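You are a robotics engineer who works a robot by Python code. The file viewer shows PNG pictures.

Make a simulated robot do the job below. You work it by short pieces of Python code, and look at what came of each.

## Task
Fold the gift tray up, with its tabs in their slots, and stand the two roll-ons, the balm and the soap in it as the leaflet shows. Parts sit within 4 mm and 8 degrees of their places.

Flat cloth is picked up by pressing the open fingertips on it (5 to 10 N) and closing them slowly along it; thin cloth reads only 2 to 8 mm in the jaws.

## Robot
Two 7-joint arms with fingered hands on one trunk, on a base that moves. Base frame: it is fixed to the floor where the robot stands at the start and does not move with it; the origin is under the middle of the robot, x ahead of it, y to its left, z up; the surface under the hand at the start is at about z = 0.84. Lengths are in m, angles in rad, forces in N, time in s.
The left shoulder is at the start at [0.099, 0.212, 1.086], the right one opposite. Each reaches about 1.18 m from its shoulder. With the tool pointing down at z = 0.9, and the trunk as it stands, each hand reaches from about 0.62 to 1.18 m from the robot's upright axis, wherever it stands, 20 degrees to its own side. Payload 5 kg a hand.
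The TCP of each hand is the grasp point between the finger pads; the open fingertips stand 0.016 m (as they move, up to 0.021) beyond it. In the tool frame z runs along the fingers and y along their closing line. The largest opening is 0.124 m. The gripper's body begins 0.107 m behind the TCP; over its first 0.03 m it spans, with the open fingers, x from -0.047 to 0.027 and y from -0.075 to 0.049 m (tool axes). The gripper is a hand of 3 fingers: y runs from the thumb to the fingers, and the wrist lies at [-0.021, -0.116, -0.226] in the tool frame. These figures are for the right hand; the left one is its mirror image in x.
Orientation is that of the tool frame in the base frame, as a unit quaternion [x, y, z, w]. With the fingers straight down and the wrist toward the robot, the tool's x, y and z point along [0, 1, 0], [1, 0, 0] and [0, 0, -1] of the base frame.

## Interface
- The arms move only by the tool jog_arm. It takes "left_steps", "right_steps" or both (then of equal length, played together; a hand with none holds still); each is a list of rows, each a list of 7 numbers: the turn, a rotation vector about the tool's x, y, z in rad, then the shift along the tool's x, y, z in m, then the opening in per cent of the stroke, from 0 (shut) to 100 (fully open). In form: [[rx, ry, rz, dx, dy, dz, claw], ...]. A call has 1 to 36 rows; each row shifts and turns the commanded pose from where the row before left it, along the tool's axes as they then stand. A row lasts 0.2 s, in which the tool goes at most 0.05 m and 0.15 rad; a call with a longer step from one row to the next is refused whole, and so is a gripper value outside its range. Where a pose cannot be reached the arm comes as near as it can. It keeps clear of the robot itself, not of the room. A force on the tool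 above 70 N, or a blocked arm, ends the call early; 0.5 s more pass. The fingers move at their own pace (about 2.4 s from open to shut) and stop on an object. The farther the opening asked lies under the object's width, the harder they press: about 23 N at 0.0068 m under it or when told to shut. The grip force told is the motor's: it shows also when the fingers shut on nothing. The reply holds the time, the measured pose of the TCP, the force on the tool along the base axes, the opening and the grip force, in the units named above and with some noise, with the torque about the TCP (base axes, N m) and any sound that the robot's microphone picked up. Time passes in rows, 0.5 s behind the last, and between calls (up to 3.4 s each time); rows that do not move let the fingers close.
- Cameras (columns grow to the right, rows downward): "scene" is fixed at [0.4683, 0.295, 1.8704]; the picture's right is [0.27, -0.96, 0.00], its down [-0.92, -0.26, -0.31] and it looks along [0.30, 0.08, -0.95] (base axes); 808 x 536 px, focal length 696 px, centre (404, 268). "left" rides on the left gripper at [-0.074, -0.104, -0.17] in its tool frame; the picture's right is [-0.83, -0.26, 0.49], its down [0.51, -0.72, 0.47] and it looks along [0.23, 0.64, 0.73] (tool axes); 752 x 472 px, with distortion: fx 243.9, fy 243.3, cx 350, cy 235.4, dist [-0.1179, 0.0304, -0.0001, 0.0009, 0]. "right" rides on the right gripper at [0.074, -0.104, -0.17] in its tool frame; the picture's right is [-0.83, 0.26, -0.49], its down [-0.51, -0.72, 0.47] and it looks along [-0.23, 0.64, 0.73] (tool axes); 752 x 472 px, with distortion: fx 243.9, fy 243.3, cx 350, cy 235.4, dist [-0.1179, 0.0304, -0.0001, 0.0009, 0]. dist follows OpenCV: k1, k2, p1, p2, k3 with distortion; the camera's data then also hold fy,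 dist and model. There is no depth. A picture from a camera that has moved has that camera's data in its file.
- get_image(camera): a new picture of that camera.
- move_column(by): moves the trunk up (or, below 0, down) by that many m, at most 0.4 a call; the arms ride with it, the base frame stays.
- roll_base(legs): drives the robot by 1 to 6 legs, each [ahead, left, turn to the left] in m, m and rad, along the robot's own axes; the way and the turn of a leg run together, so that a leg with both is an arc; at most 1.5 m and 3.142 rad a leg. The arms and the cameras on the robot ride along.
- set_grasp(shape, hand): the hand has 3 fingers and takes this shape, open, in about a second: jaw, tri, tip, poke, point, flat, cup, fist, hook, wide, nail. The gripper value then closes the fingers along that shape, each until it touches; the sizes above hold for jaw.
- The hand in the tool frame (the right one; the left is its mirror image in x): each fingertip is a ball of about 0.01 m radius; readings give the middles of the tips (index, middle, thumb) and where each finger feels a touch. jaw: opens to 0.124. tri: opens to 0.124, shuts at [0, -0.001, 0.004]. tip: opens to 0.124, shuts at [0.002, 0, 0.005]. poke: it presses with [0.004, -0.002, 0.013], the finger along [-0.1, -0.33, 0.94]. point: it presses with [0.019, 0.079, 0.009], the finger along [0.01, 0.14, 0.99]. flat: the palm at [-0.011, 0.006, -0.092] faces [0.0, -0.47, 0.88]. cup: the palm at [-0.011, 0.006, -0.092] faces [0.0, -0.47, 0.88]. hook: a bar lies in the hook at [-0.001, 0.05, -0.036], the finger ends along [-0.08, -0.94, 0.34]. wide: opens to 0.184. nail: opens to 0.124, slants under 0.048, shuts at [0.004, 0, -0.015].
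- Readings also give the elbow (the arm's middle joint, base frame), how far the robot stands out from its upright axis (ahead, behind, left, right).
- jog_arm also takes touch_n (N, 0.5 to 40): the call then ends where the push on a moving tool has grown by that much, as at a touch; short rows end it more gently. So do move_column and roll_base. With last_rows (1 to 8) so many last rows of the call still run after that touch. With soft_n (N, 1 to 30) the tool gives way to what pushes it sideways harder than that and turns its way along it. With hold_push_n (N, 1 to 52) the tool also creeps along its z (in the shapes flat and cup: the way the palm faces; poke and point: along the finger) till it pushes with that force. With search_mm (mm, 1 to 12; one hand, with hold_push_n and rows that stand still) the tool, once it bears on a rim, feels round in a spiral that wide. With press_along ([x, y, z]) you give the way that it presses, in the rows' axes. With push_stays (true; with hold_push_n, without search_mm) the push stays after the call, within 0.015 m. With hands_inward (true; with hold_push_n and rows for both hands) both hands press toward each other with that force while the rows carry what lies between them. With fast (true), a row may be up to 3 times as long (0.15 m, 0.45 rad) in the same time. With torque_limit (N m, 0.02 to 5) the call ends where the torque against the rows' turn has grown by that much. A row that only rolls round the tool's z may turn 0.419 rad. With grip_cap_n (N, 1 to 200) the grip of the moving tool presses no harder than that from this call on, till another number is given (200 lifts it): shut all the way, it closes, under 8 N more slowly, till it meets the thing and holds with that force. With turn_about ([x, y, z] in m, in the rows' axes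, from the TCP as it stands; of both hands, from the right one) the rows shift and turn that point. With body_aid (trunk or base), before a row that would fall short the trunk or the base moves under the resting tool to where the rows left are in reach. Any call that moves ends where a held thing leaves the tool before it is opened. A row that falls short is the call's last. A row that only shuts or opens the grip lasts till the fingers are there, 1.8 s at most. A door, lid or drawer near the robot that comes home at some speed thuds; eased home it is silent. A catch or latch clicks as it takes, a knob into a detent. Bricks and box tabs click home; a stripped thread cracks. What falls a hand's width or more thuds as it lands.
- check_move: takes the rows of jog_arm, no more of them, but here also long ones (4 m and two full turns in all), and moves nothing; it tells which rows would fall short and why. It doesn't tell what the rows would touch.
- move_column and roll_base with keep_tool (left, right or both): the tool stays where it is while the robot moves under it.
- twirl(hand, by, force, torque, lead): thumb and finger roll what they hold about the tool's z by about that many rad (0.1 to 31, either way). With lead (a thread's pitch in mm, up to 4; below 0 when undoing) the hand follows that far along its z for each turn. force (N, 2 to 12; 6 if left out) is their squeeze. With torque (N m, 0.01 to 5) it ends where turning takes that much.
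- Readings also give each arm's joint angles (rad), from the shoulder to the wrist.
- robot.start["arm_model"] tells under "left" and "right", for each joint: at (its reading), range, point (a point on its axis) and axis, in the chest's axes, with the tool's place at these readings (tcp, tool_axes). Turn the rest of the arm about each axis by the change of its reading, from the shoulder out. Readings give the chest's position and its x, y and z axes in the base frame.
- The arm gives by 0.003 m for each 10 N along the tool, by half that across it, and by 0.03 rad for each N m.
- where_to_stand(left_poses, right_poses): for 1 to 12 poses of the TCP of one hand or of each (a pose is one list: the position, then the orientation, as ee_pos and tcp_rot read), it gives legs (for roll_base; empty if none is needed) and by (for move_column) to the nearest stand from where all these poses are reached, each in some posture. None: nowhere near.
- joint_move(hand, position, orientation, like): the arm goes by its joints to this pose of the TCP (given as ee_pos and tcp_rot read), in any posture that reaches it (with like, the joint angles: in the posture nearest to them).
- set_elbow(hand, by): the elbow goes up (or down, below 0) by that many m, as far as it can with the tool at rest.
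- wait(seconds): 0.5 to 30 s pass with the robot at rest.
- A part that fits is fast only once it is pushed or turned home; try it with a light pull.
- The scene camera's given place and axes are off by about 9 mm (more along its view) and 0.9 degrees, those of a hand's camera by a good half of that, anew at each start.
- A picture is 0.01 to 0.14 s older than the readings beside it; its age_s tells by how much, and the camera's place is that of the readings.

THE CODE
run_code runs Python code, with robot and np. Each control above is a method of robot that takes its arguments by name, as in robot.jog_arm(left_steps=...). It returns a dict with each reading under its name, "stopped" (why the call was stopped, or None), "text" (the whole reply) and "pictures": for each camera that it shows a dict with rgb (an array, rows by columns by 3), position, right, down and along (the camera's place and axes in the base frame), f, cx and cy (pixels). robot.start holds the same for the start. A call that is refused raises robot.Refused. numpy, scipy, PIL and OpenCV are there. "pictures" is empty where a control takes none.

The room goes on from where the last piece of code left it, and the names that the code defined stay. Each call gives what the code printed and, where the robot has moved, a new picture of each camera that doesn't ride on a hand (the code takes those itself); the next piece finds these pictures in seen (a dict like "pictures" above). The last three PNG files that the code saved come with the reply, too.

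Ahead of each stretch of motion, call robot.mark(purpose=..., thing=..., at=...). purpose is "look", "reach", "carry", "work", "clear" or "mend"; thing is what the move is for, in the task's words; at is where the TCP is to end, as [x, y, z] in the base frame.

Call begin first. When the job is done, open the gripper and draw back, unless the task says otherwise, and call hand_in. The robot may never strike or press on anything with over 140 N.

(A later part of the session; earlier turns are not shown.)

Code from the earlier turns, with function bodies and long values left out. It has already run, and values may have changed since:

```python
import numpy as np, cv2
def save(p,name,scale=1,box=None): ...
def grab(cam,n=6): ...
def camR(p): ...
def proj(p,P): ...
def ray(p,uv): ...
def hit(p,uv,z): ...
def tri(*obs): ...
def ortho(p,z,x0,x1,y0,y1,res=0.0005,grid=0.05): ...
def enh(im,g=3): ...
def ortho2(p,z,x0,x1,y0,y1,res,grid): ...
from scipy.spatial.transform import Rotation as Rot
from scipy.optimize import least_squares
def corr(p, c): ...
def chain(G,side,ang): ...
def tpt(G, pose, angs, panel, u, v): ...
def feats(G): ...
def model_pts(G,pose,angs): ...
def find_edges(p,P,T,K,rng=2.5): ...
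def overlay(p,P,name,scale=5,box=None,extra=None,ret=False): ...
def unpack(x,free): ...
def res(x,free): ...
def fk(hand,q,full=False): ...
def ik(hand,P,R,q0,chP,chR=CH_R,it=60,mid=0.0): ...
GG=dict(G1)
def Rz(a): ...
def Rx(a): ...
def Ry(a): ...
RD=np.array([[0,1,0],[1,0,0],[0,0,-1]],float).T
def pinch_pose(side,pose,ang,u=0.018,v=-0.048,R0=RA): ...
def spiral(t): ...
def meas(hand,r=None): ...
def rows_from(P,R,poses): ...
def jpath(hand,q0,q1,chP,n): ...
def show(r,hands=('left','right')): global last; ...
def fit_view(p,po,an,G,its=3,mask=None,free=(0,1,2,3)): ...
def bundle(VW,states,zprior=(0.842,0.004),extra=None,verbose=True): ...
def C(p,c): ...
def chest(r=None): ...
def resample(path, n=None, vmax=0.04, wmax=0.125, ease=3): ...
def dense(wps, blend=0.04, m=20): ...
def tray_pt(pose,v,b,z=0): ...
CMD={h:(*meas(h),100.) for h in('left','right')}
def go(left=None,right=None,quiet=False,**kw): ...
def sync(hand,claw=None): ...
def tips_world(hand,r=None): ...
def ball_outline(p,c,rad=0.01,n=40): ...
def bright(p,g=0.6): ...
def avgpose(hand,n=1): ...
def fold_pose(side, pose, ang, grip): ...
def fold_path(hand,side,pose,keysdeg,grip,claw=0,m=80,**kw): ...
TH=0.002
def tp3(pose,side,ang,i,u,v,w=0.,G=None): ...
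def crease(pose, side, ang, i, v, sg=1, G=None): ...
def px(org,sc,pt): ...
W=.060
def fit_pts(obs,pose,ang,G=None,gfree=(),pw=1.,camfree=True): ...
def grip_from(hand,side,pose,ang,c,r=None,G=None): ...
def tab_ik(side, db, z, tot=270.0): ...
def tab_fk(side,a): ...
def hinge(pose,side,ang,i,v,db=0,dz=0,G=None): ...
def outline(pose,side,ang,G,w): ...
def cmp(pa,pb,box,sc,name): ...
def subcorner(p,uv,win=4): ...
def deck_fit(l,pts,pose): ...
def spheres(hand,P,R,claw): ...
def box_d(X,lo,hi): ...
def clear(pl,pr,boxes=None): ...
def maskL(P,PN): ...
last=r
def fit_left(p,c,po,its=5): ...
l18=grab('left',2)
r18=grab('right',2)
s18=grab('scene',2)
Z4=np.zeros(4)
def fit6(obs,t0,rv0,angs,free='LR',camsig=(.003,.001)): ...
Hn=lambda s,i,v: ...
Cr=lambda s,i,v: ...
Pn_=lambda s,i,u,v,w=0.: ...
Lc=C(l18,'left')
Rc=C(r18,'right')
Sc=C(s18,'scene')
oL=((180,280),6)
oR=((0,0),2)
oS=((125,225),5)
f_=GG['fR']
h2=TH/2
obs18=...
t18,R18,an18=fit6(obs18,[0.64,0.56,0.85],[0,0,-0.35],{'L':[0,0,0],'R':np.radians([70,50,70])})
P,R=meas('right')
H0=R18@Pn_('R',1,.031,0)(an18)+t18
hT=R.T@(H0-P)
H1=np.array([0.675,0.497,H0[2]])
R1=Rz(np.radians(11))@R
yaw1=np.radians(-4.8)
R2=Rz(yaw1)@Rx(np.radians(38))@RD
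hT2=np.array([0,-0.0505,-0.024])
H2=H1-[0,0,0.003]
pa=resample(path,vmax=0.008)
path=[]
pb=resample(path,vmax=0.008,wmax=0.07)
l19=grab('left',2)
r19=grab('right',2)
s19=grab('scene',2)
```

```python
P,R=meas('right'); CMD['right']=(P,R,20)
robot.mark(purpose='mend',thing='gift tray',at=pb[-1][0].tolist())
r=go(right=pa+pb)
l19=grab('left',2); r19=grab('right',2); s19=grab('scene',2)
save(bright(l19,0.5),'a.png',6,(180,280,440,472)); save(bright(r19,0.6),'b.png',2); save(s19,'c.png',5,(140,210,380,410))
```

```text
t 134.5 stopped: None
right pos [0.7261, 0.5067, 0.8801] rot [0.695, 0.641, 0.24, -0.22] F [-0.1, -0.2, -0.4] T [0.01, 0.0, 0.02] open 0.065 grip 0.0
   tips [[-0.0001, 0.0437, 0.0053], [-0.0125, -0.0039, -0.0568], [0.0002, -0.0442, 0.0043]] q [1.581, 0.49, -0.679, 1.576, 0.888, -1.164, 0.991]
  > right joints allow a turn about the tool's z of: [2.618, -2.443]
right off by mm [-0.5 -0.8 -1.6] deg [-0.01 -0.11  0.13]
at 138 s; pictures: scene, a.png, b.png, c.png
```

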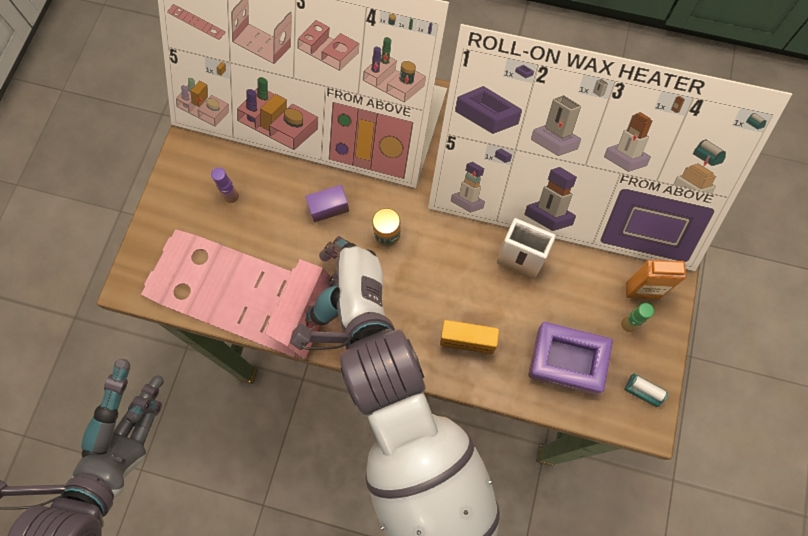

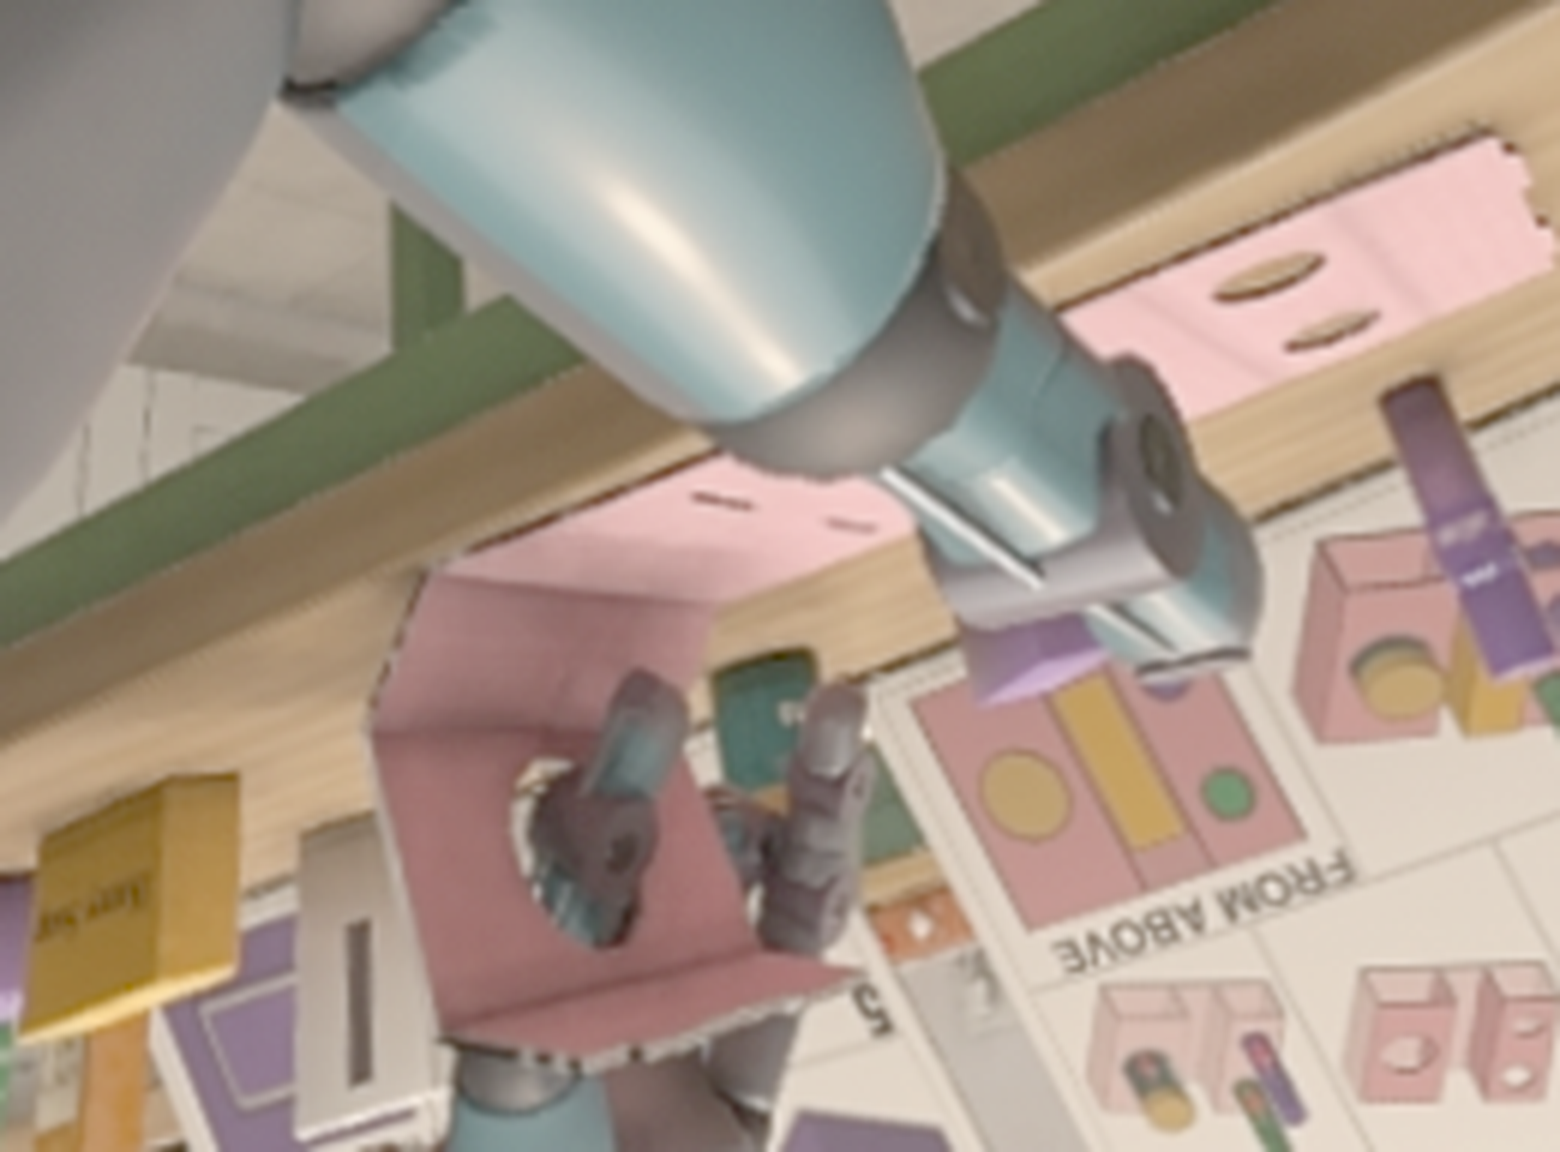

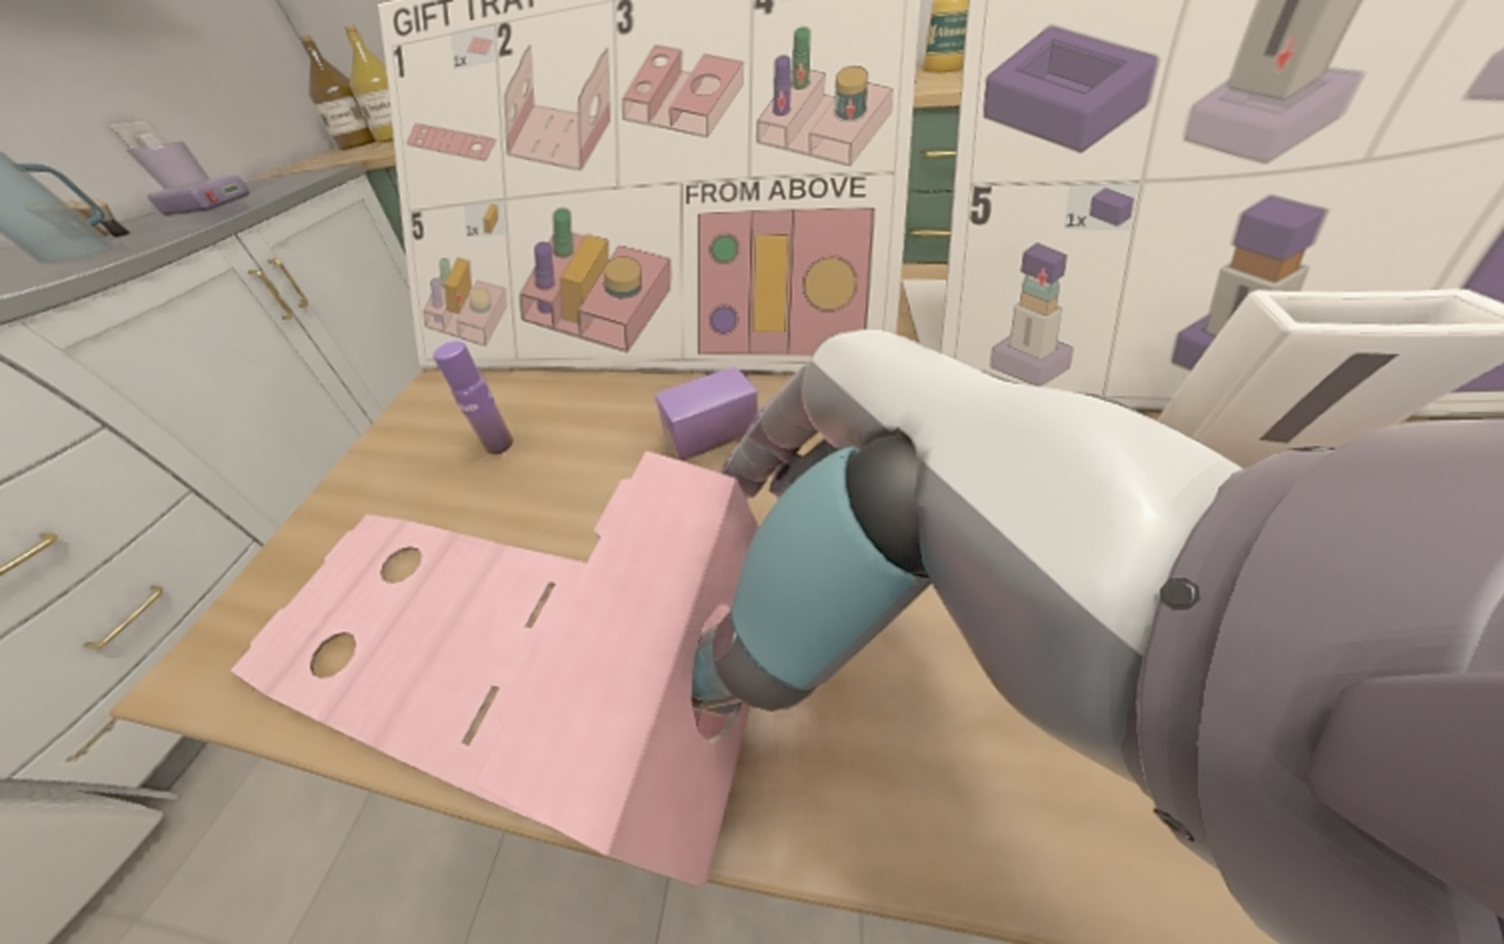

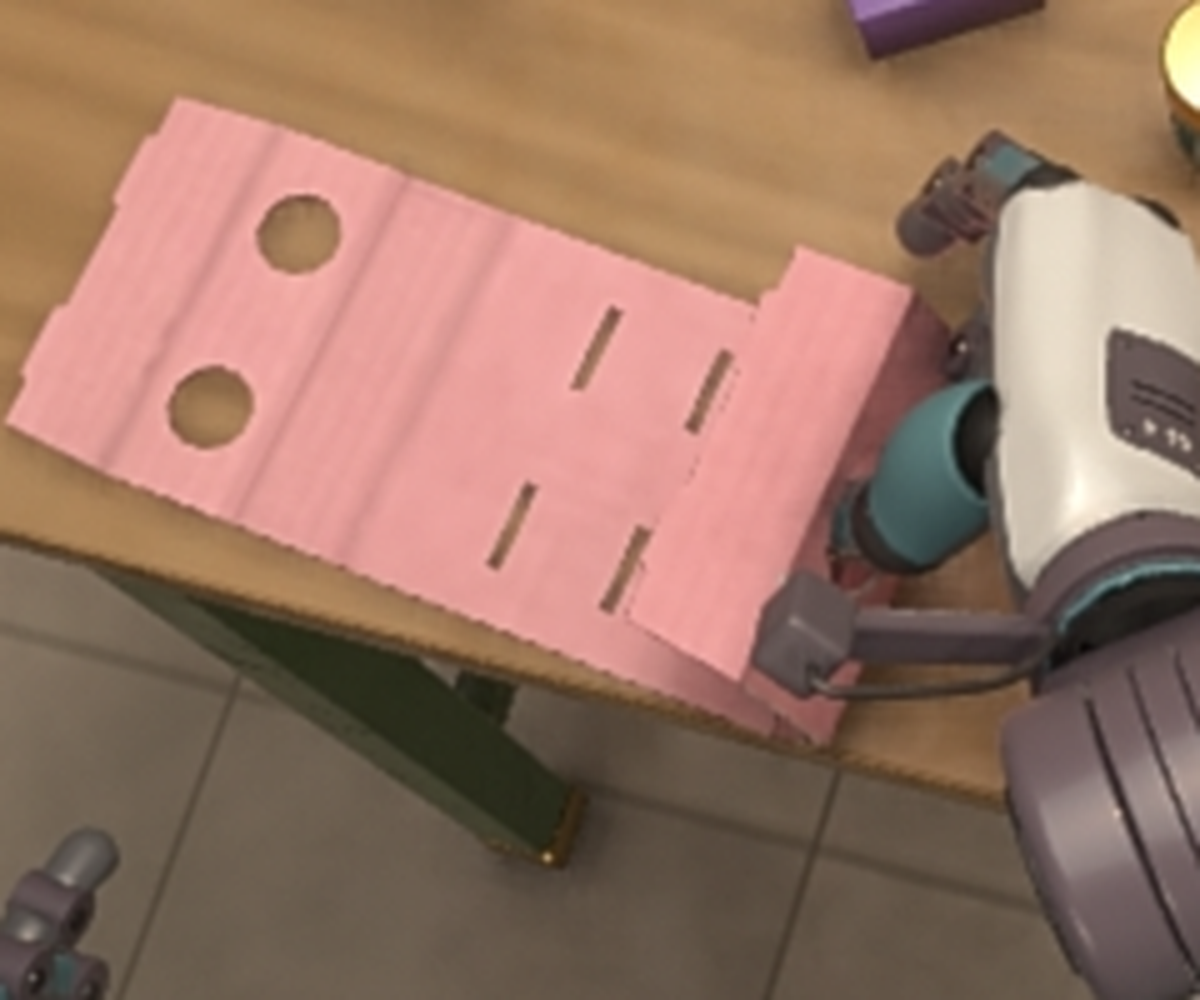

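```python
Lc=C(l19,'left');Rc=C(r19,'right');Sc=C(s19,'scene'); oS=((140,210),5)
obs19=[(Lc,px(*oL,(432,569)),Hn('R',0,-W)),(Lc,px(*oL,(370,730)),Hn('R',1,-W)),(Lc,px(*oL,(442,1040)),Hn('R',2,-W)),(Lc,px(*oL,(716,602)),Cr('R',0,W)),(Lc,px(*oL,(764,953)),Cr('R',2,W)),
(Lc,px(*oL,(860,972)),Pn_('R',2,f_,W-.003)),(Lc,px(*oL,(1490,137)),Pn_('L',2,f_,-W+.003,h2)),
(Lc,px(*oL,(1269,277)),Pn_('L',1,.0219,-.03,h2)),(Lc,px(*oL,(1331,331)),Pn_('L',1,.0219,.03,h2)),
(Rc,px(*oR,(645,451)),Pn_('R',2,f_,W-.003,-h2)),(Rc,px(*oR,(734,477)),Hn('R',2,W)),(Rc,px(*oR,(609,852)),Hn('R',2,-W)),(Rc,px(*oR,(706,885)),Hn('R',1,-W)),
(Rc,px(*oR,(552,583)),Pn_('R',-1,GG['sL'],.044,h2)),(Rc,px(*oR,(465,744)),Pn_('R',-1,GG['sL'],-.044,h2)),
(Rc,px(*oR,(365,515)),Pn_('L',2,f_,W-.003,h2)),(Rc,px(*oR,(232,671)),Pn_('L',2,f_,-W+.003,h2)),(Rc,px(*oR,(401,565)),Pn_('L',1,.0219,.03,h2)),(Rc,px(*oR,(333,655)),Pn_('L',1,.0219,-.03,h2)),
(Sc,px(*oS,(177,97)),Pn_('L',2,f_,W-.003,h2)),(Sc,px(*oS,(7,423)),Pn_('L',2,f_,-W+.003,h2)),(Sc,px(*oS,(299,234)),Pn_('L',1,.0219,.03,h2)),(Sc,px(*oS,(210,407)),Pn_('L',1,.0219,-.03,h2)),
(Sc,px(*oS,(616,309)),Pn_('R',-1,GG['sL'],.044,h2)),(Sc,px(*oS,(493,568)),Pn_('R',-1,GG['sL'],-.044,h2)),(Sc,px(*oS,(727,352)),Pn_('R',-1,GG['sR'],.044,h2)),(Sc,px(*oS,(606,611)),Pn_('R',-1,GG['sR'],-.044,h2)),
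(Sc,px(*oS,(799,246)),Pn_('R',2,f_,W-.003,-h2)),(Sc,px(*oS,(914,287)),Hn('R',2,W)),(Sc,px(*oS,(742,682)),Hn('R',2,-W)),(Sc,px(*oS,(829,747)),Hn('R',1,-W))]
t19,R19,an19=fit6(obs19,[0.69,0.57,0.843],[0,0,-0.1],{'L':[0,0,0],'R':np.radians([55,55,55])},free='R')
P,R=meas('right'); H=R19@Pn_('R',1,.031,0)(an19)+t19; N=R19@(Pn_('R',1,.031,0,-1)(an19)-Pn_('R',1,.031,0)(an19))
print('hole',H.round(4),'in tool',(R.T@(H-P)).round(4),'outer normal in tool',(R.T@N).round(2))
# thumb joints seen by the left and the right camera
th=np.array([[0.0002,-0.0442,0.0043]]+[[0,-0.0442-s*np.sin(np.radians(14)),0.0043-s*np.cos(np.radians(14))] for s in np.linspace(0.005,0.075,15)])@R.T+P
ring=np.array([R19@Pn_('R',1,.031+.0223*np.cos(a),.0223*np.sin(a))(an19)+t19 for a in np.linspace(0,6.28,30)])
overlay(bright(Lc,0.5),np.vstack([th,ring]),'a.png',10,(230,370,340,472))
```

```text
t [0.6857 0.5751 0.8421] rpy [ 0.4 -0.1 -5.9] {'L': array([0., 0., 0.]), 'R': array([53.6, 52.2, 56. ])}
[[-0.2, 0.3], [-0.9, 0.2], [-0.9, -0.8], [1.3, 0.6], [0.1, -0.6], [1.9, -0.2], [-0.1, 0.0], [-0.1, 0.7], [0.1, 0.3], [0.8, -0.1], [0.3, 0.5], [-0.2, 0.2], [-0.8, -0.5], [0.0, -1.2], [-0.1, -0.1], [1.2, 0.0], [-0.5, 1.0], [-0.0, -0.3], [0.0, 0.2], [0.5, 0.4], [0.2, 0.5], [0.2, 0.3], [0.4, 0.5], [-0.2, -0.4], [-0.2, -0.1], [-0.1, -0.6], [-0.1, 0.1], [0.2, -0.0], [0.0, 0.3], [-0.5, -0.3], [-0.7, -0.7]]
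[[ 0.0026 -0.0015 -0.0004 -0.0004  0.001  -0.0003]
 [-0.     -0.0006 -0.0034 -0.0002  0.0004  0.0001]
 [-0.0002  0.0004  0.0011 -0.0004 -0.0002  0.0005]]
hole [0.6771 0.4913 0.8998] in tool [-0.0031 -0.0476 -0.0275] outer normal in tool [-0.6  -0.02 -0.8 ]
at 138 s; pictures: a.png
```

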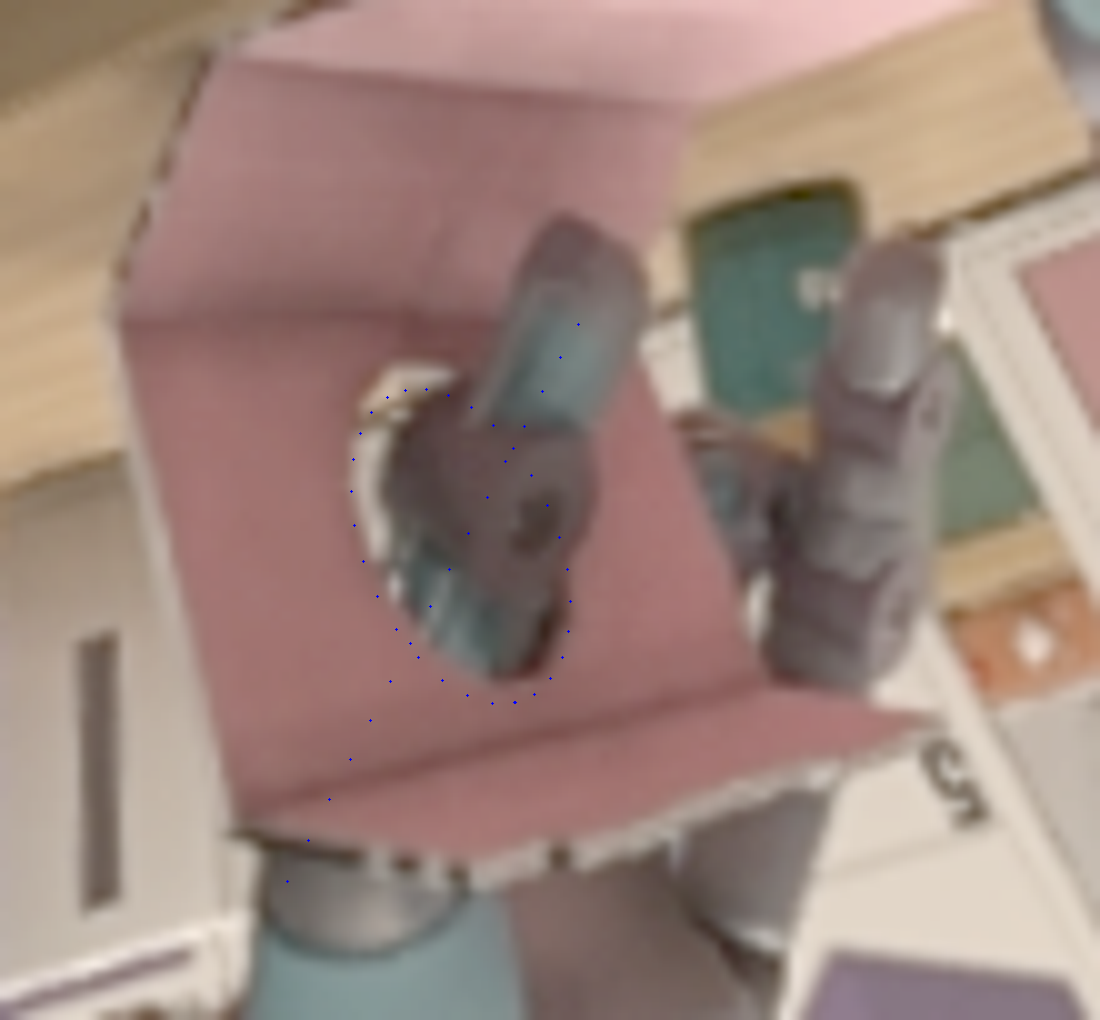

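```python
CMD['right']=(P,R,55)
wp=[CMD['right']]+[(P+R@np.array(d),R,55) for d in((-0.004,0.002,-0.005),(-0.005,-0.003,-0.032),(-0.016,-0.003,-0.066))]
path=resample(dense(wp,blend=0.004),vmax=0.006)
robot.mark(purpose='clear',thing='gift tray',at=wp[-1][0].tolist())
r=go(right=path)
l20=grab('left',2); r20=grab('right',2); s20=grab('scene',3)
save(bright(l20,0.5),'a.png',6,(180,280,440,472)); save(bright(r20,0.6),'b.png',2); save(s20,'c.png',5,(140,210,380,410))
```

```text
t 141.2 stopped: None
right pos [0.7209, 0.4544, 0.9225] rot [0.695, 0.64, 0.241, -0.221] F [0.3, 0.3, -0.5] T [0.0, 0.01, -0.03] open 0.0654 grip 0.0
   tips [[-0.0001, 0.0437, 0.0053], [-0.0125, -0.0039, -0.0568], [-0.0011, -0.0448, 0.0044]] q [1.604, 0.56, -0.621, 1.604, 0.972, -1.22, 0.951]
  > right joints allow a turn about the tool's z of: [2.618, -2.618]
right off by mm [2.2 0.5 0.3] deg [ 0.18  0.02 -0.08]
at 145 s; pictures: scene, a.png, b.png, c.png
```

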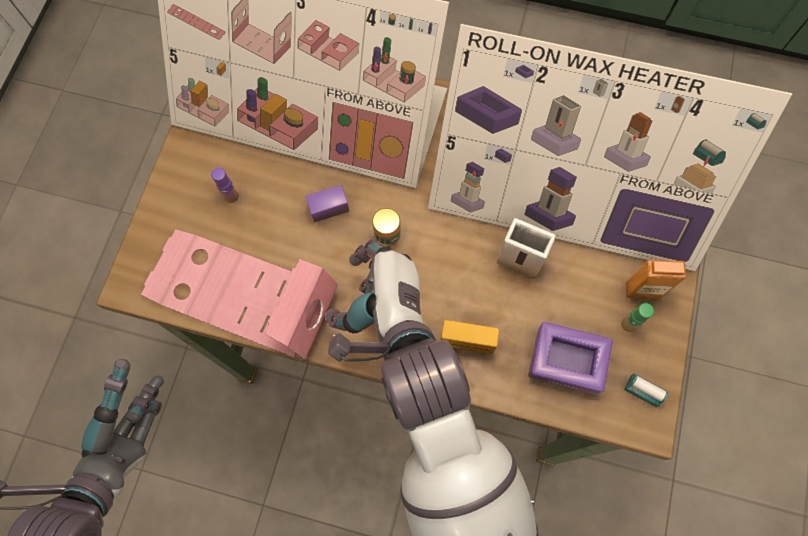

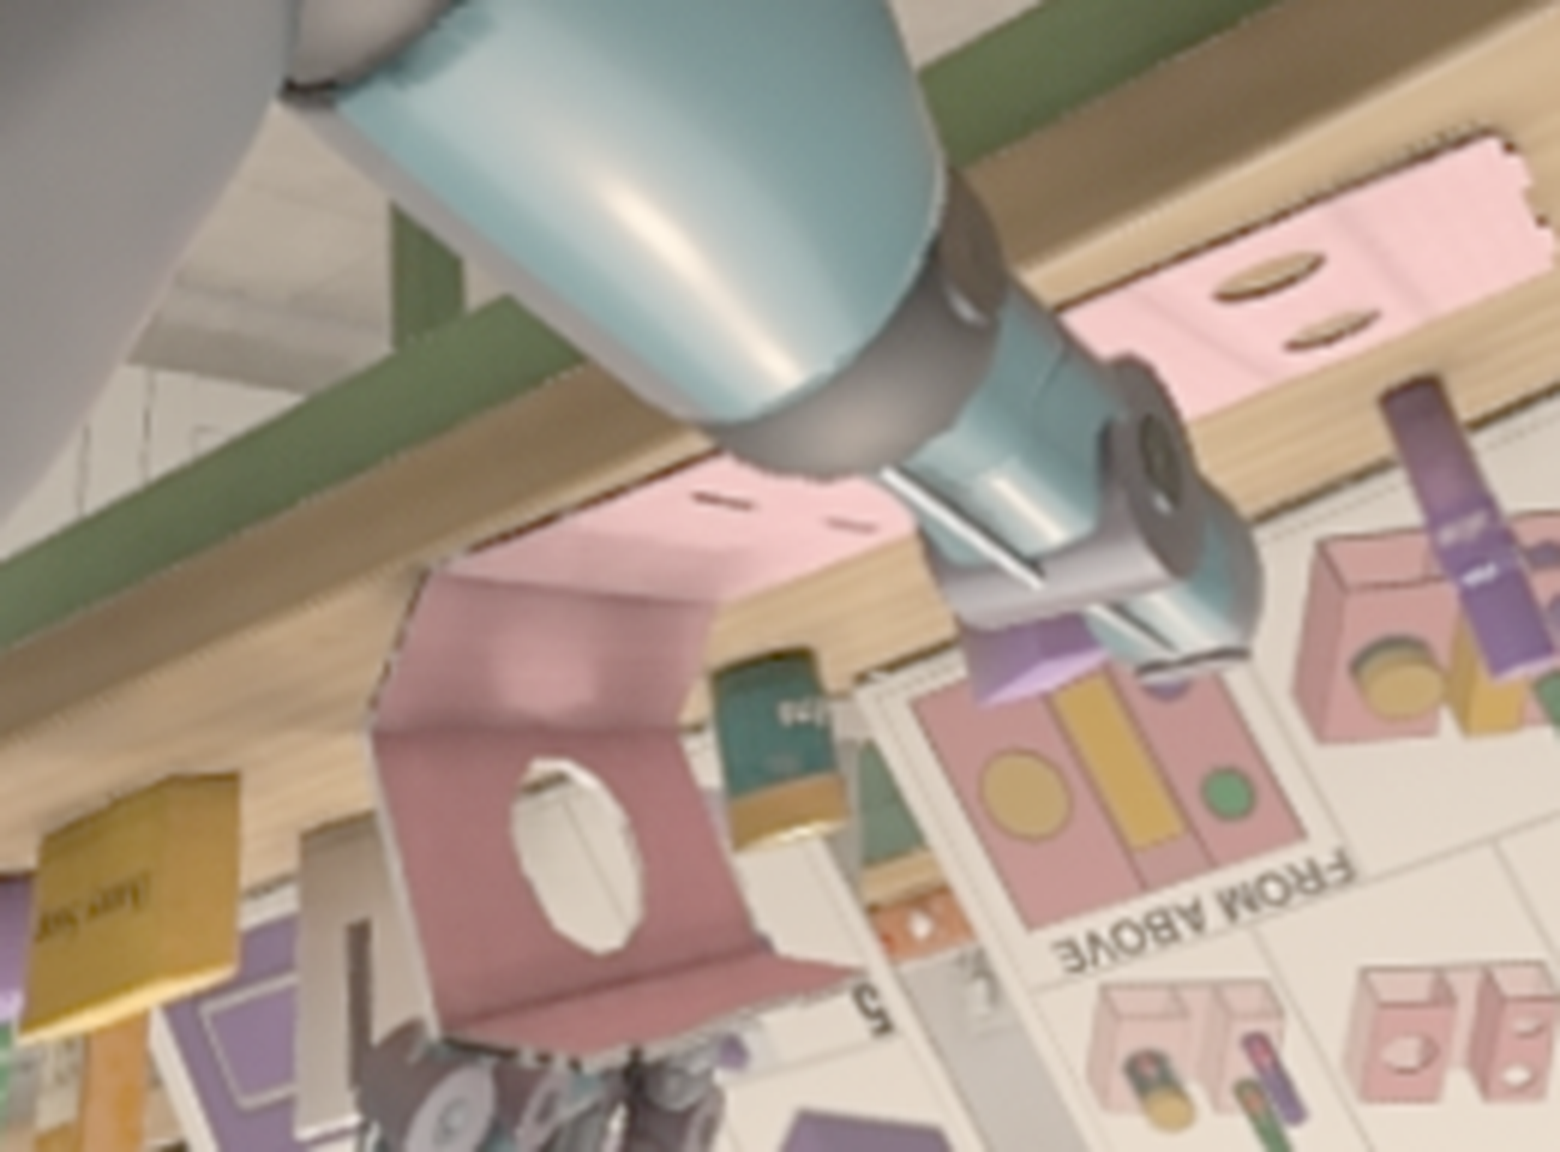

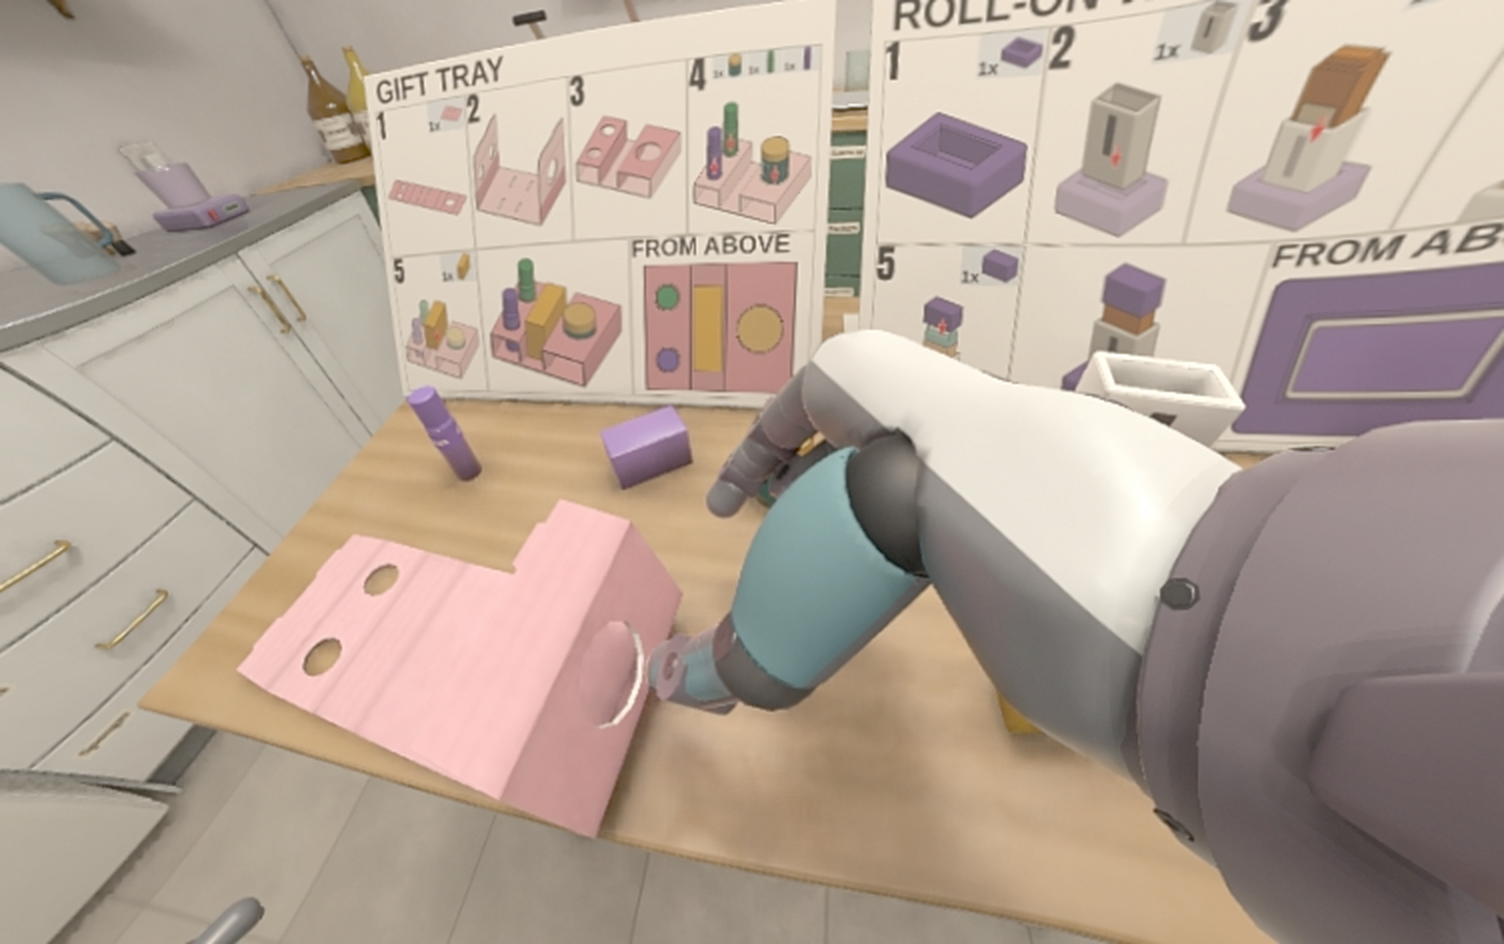

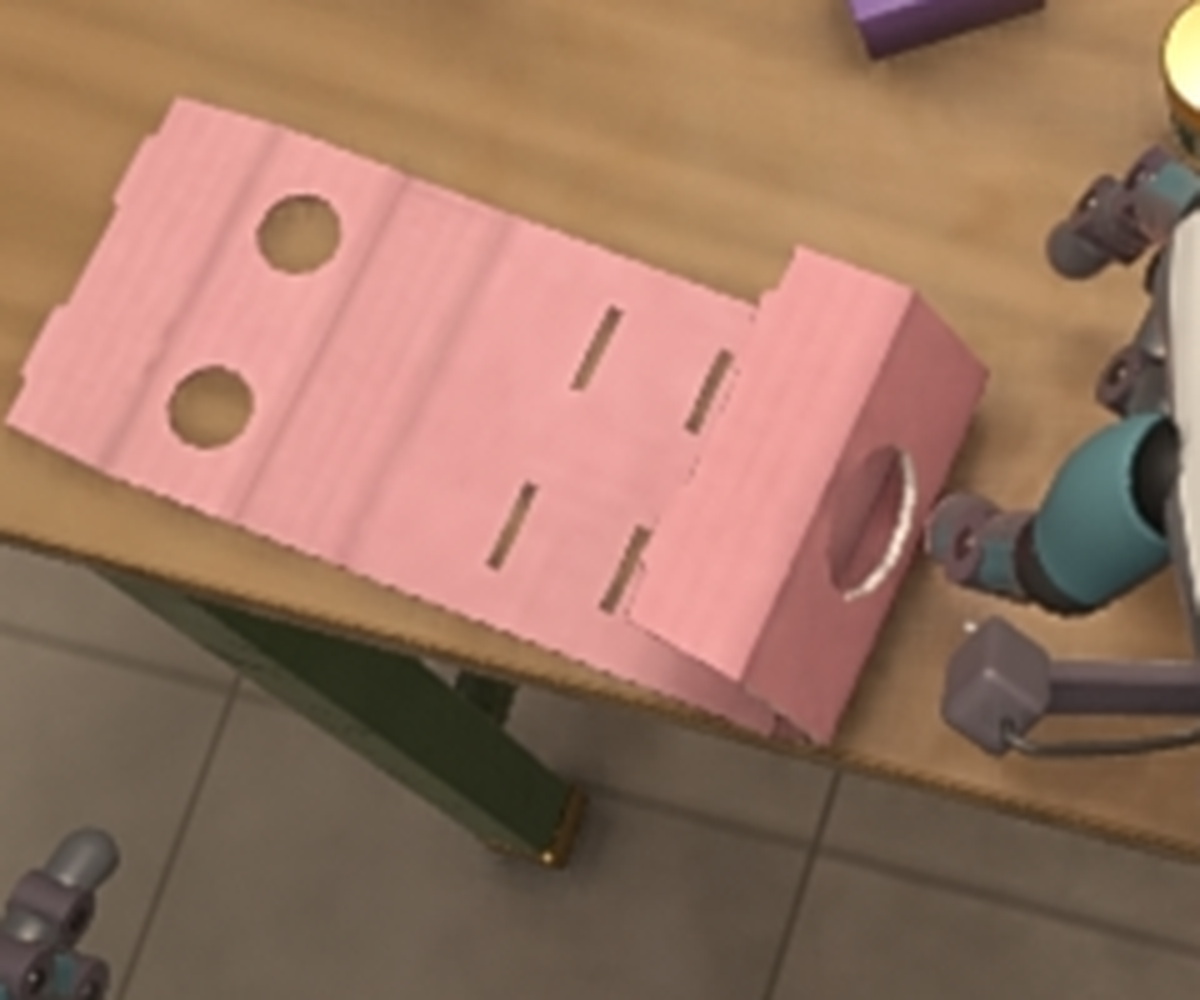

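```python
po=np.array([0.6857,0.5751,0.8437,-0.103])
pose20=fit_left(s20,'scene',po); fit_left(r20,'right',po); pose20[2]=0.8437
P,R=meas('right'); CMD['right']=(P,R,55)
Rh=Rz(pose20[3])@Ry(np.radians(1.5))@RD
nail=np.array([0.001,0.0315,0.0165])
Ph=tray_pt(pose20,0.0660,0.014,0.005)-Rh@nail; print(Ph)
Rmid=R@Rot.from_rotvec(0.5*Rot.from_matrix(R.T@Rh).as_rotvec()).as_matrix()
wp=[CMD['right'],(np.array([0.715,0.465,0.995]),Rmid,40),(Ph+[0,0.004,0.135],Rh,30),(Ph,Rh,30)]
path=resample(dense(wp,blend=0.04),vmax=0.022,wmax=0.08)
chainpts=np.array([R19@tp3(Z4,'R',an19['R'],i,u,v)+t19 for i,L in enumerate((.0354,.0615,.037)) for u in np.linspace(0,L,8) for v in np.linspace(-W,W,13)])
d=[]
for q in path:
    X,rr=spheres('right',*q); d.append(int(1000*(np.linalg.norm(X[:,None]-chainpts[None],axis=2)-rr[:,None]).min()))
print(len(path),d)
print(robot.check_move(right_steps=rows_from(P,R,path))['text'][:60])
```

```text
scene [ 0.6854  0.574   0.8437 -0.1086] 169
right [ 0.6855  0.5742  0.8437 -0.11  ] 158
[0.72152012 0.58317076 0.86601892]
17 [22, 24, 29, 38, 45, 47, 42, 40, 46, 52, 49, 43, 40, 31, 29, 23, 21]
every row is in reach
right fingertips at the last pose, as
at 147 s; pictures: scene
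```

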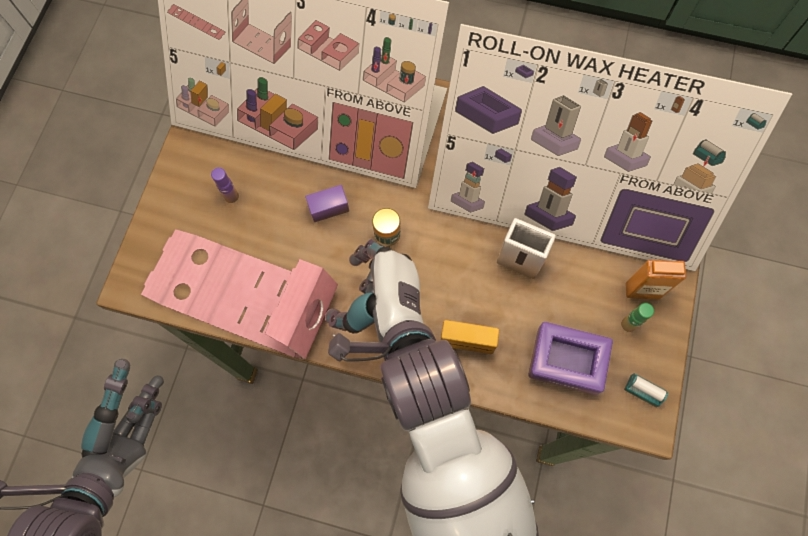

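```python
robot.mark(purpose='reach',thing='gift tray',at=Ph.tolist())
r=go(right=path)
r21=grab('right',2); l21=grab('left',1)
P,R=meas('right'); print('nail in tray',Rz(-pose20[3])@(P+R@nail-pose20[:3]))
fit_left(r21,'right',pose20)
save(bright(r21,0.6),'a.png',4,(100,150,470,430)); save(bright(l21,0.5),'b.png',6,(180,280,440,472))
```

```text
t 151.6 stopped: None
right pos [0.7212, 0.5836, 0.8655] rot [0.745, 0.666, -0.01, -0.009] F [0.4, -0.2, 0.6] T [0.01, -0.01, 0.02] open 0.0371 grip 0.0
   tips [[0.0005, 0.0281, 0.0047], [-0.0139, -0.004, -0.0581], [-0.0007, -0.0295, 0.0044]] q [1.883, 0.267, -1.058, 1.408, 0.628, -1.606, 0.997]
  > right joints allow a turn about the tool's z of: [1.745, -2.269]
right off by mm [-0.3  0.4 -0.5] deg [-0.16  0.05 -0.19]
nail in tray [0.06562803 0.01424022 0.00446003]
right [ 0.6868  0.5751  0.8437 -0.1085] 141
at 154 s; pictures: scene, a.png, b.png
```

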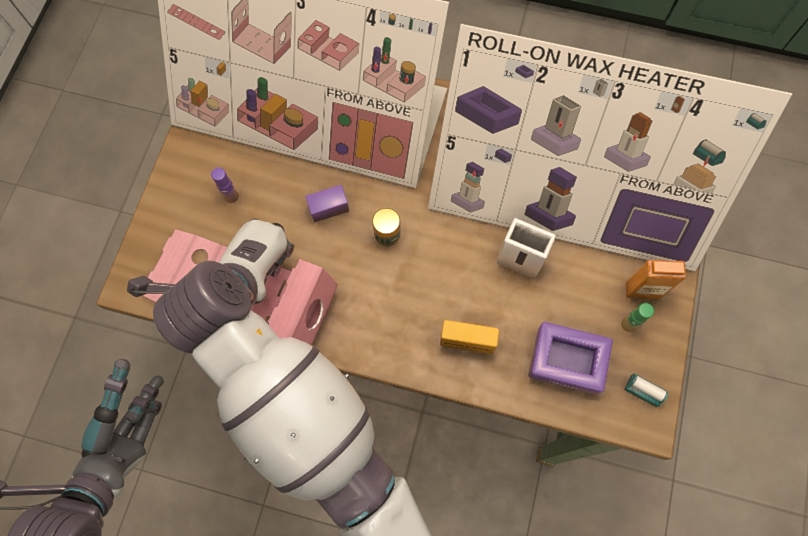

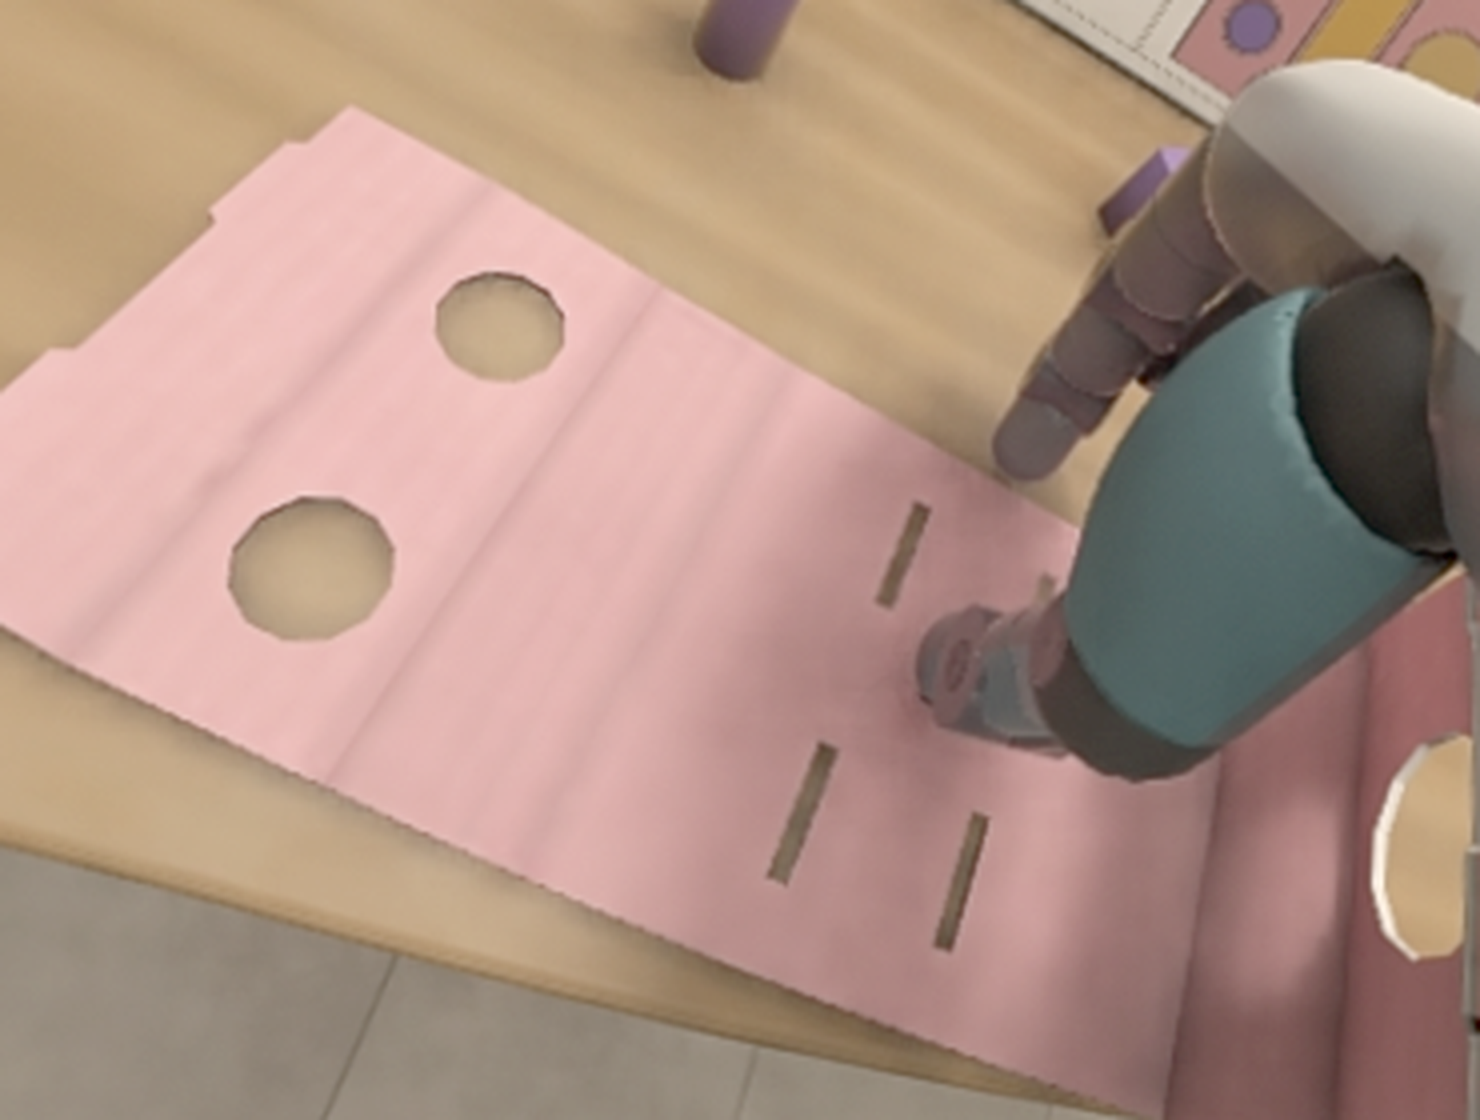

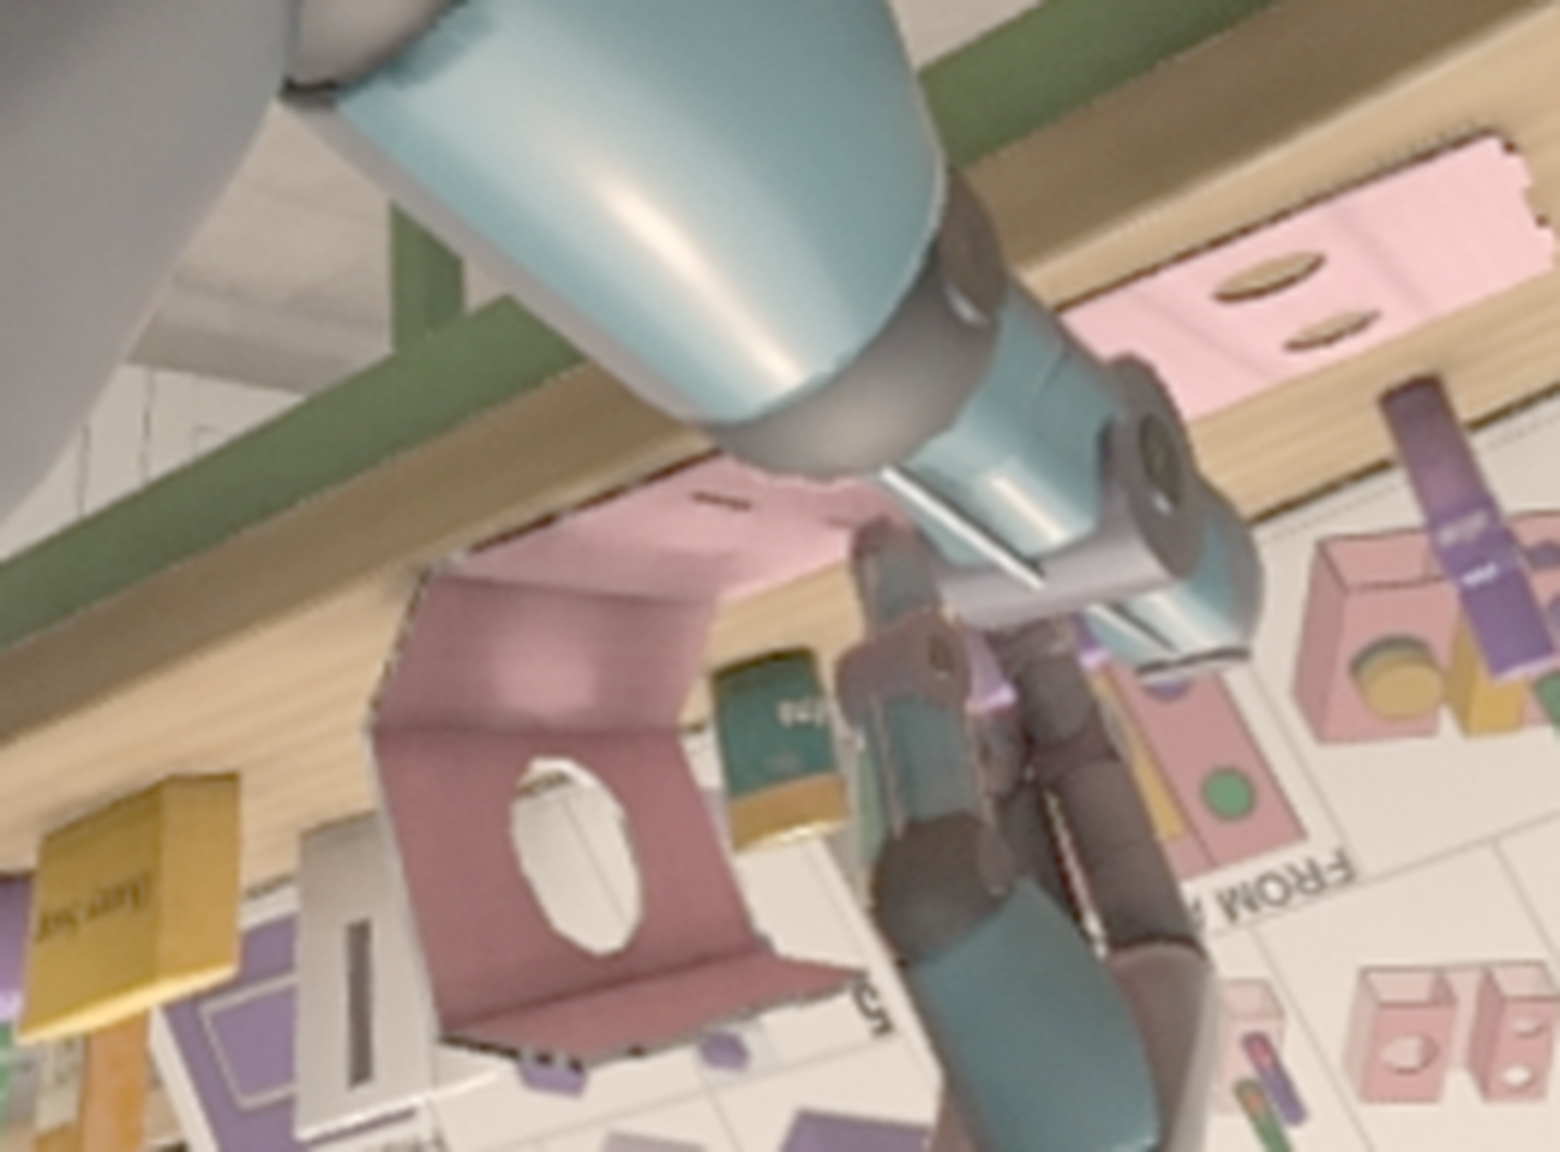

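```python
CMD['right']=(P,R,30)
pose_t=np.array([0.648,0.571,0.8437,0.012])
Re=Rz(pose_t[3]-pose20[3])@R
Pe=tray_pt(pose_t,0.0612,0.0142,0)-Re@nail
Pd=P-[0,0,0.006]; Pe[2]=Pd[2]; print(P,Pe)
path=[(P-[0,0,0.003],R,30)]+[(Pd,R,30)]*5+resample(dense([(Pd,R,30),(Pe,Re,30)]),vmax=0.0045)+[(Pe,Re,30)]*2
robot.mark(purpose='work',thing='gift tray',at=Pe.tolist())
r=go(right=path,hold_push_n=6)
r22=grab('right',2); s22=grab('scene',1)
pose22=fit_left(r22,'right',pose_t,8); fit_left(s22,'scene',pose22)
overlay(bright(C(r22,'right')),model_pts(GG,pose22,{'L':[0,0,0],'R':an19['R']})[0],'a.png',3,(0,120,470,470))
```

```text
[0.7212 0.5836 0.8655] [0.67798756 0.58471264 0.8595    ]
t 159.4 stopped: None
right pos [0.6774, 0.5844, 0.8574] rot [0.704, 0.71, -0.01, -0.008] F [2.6, 0.1, 6.5] T [0.05, 0.03, 0.03] open 0.0384 grip 8.8
   tips [[0.0015, 0.0268, 0.0045], [-0.0128, -0.0041, -0.0578], [-0.0007, -0.0291, 0.0024]] q [1.833, 0.326, -1.042, 1.559, 0.658, -1.607, 0.948]
  > left_mean force: [0.0, -0.5, 0.11]
  > right_mean force: [1.04, -0.45, 5.03]
  > right_touch: [[-0.0044, 0.0287, 0.0154], -, [0.0056, -0.0326, 0.0163]]
  > right joints allow a turn about the tool's z of: [2.269, -2.618]
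right off by mm [-0.6 -0.3 -2.1] deg [ 0.01 -0.07 -0.01]
right [ 0.6412  0.5741  0.8437 -0.0672] 127
scene [ 0.6377  0.5733  0.8437 -0.0702] 75
at 161 s; pictures: scene, a.png
```

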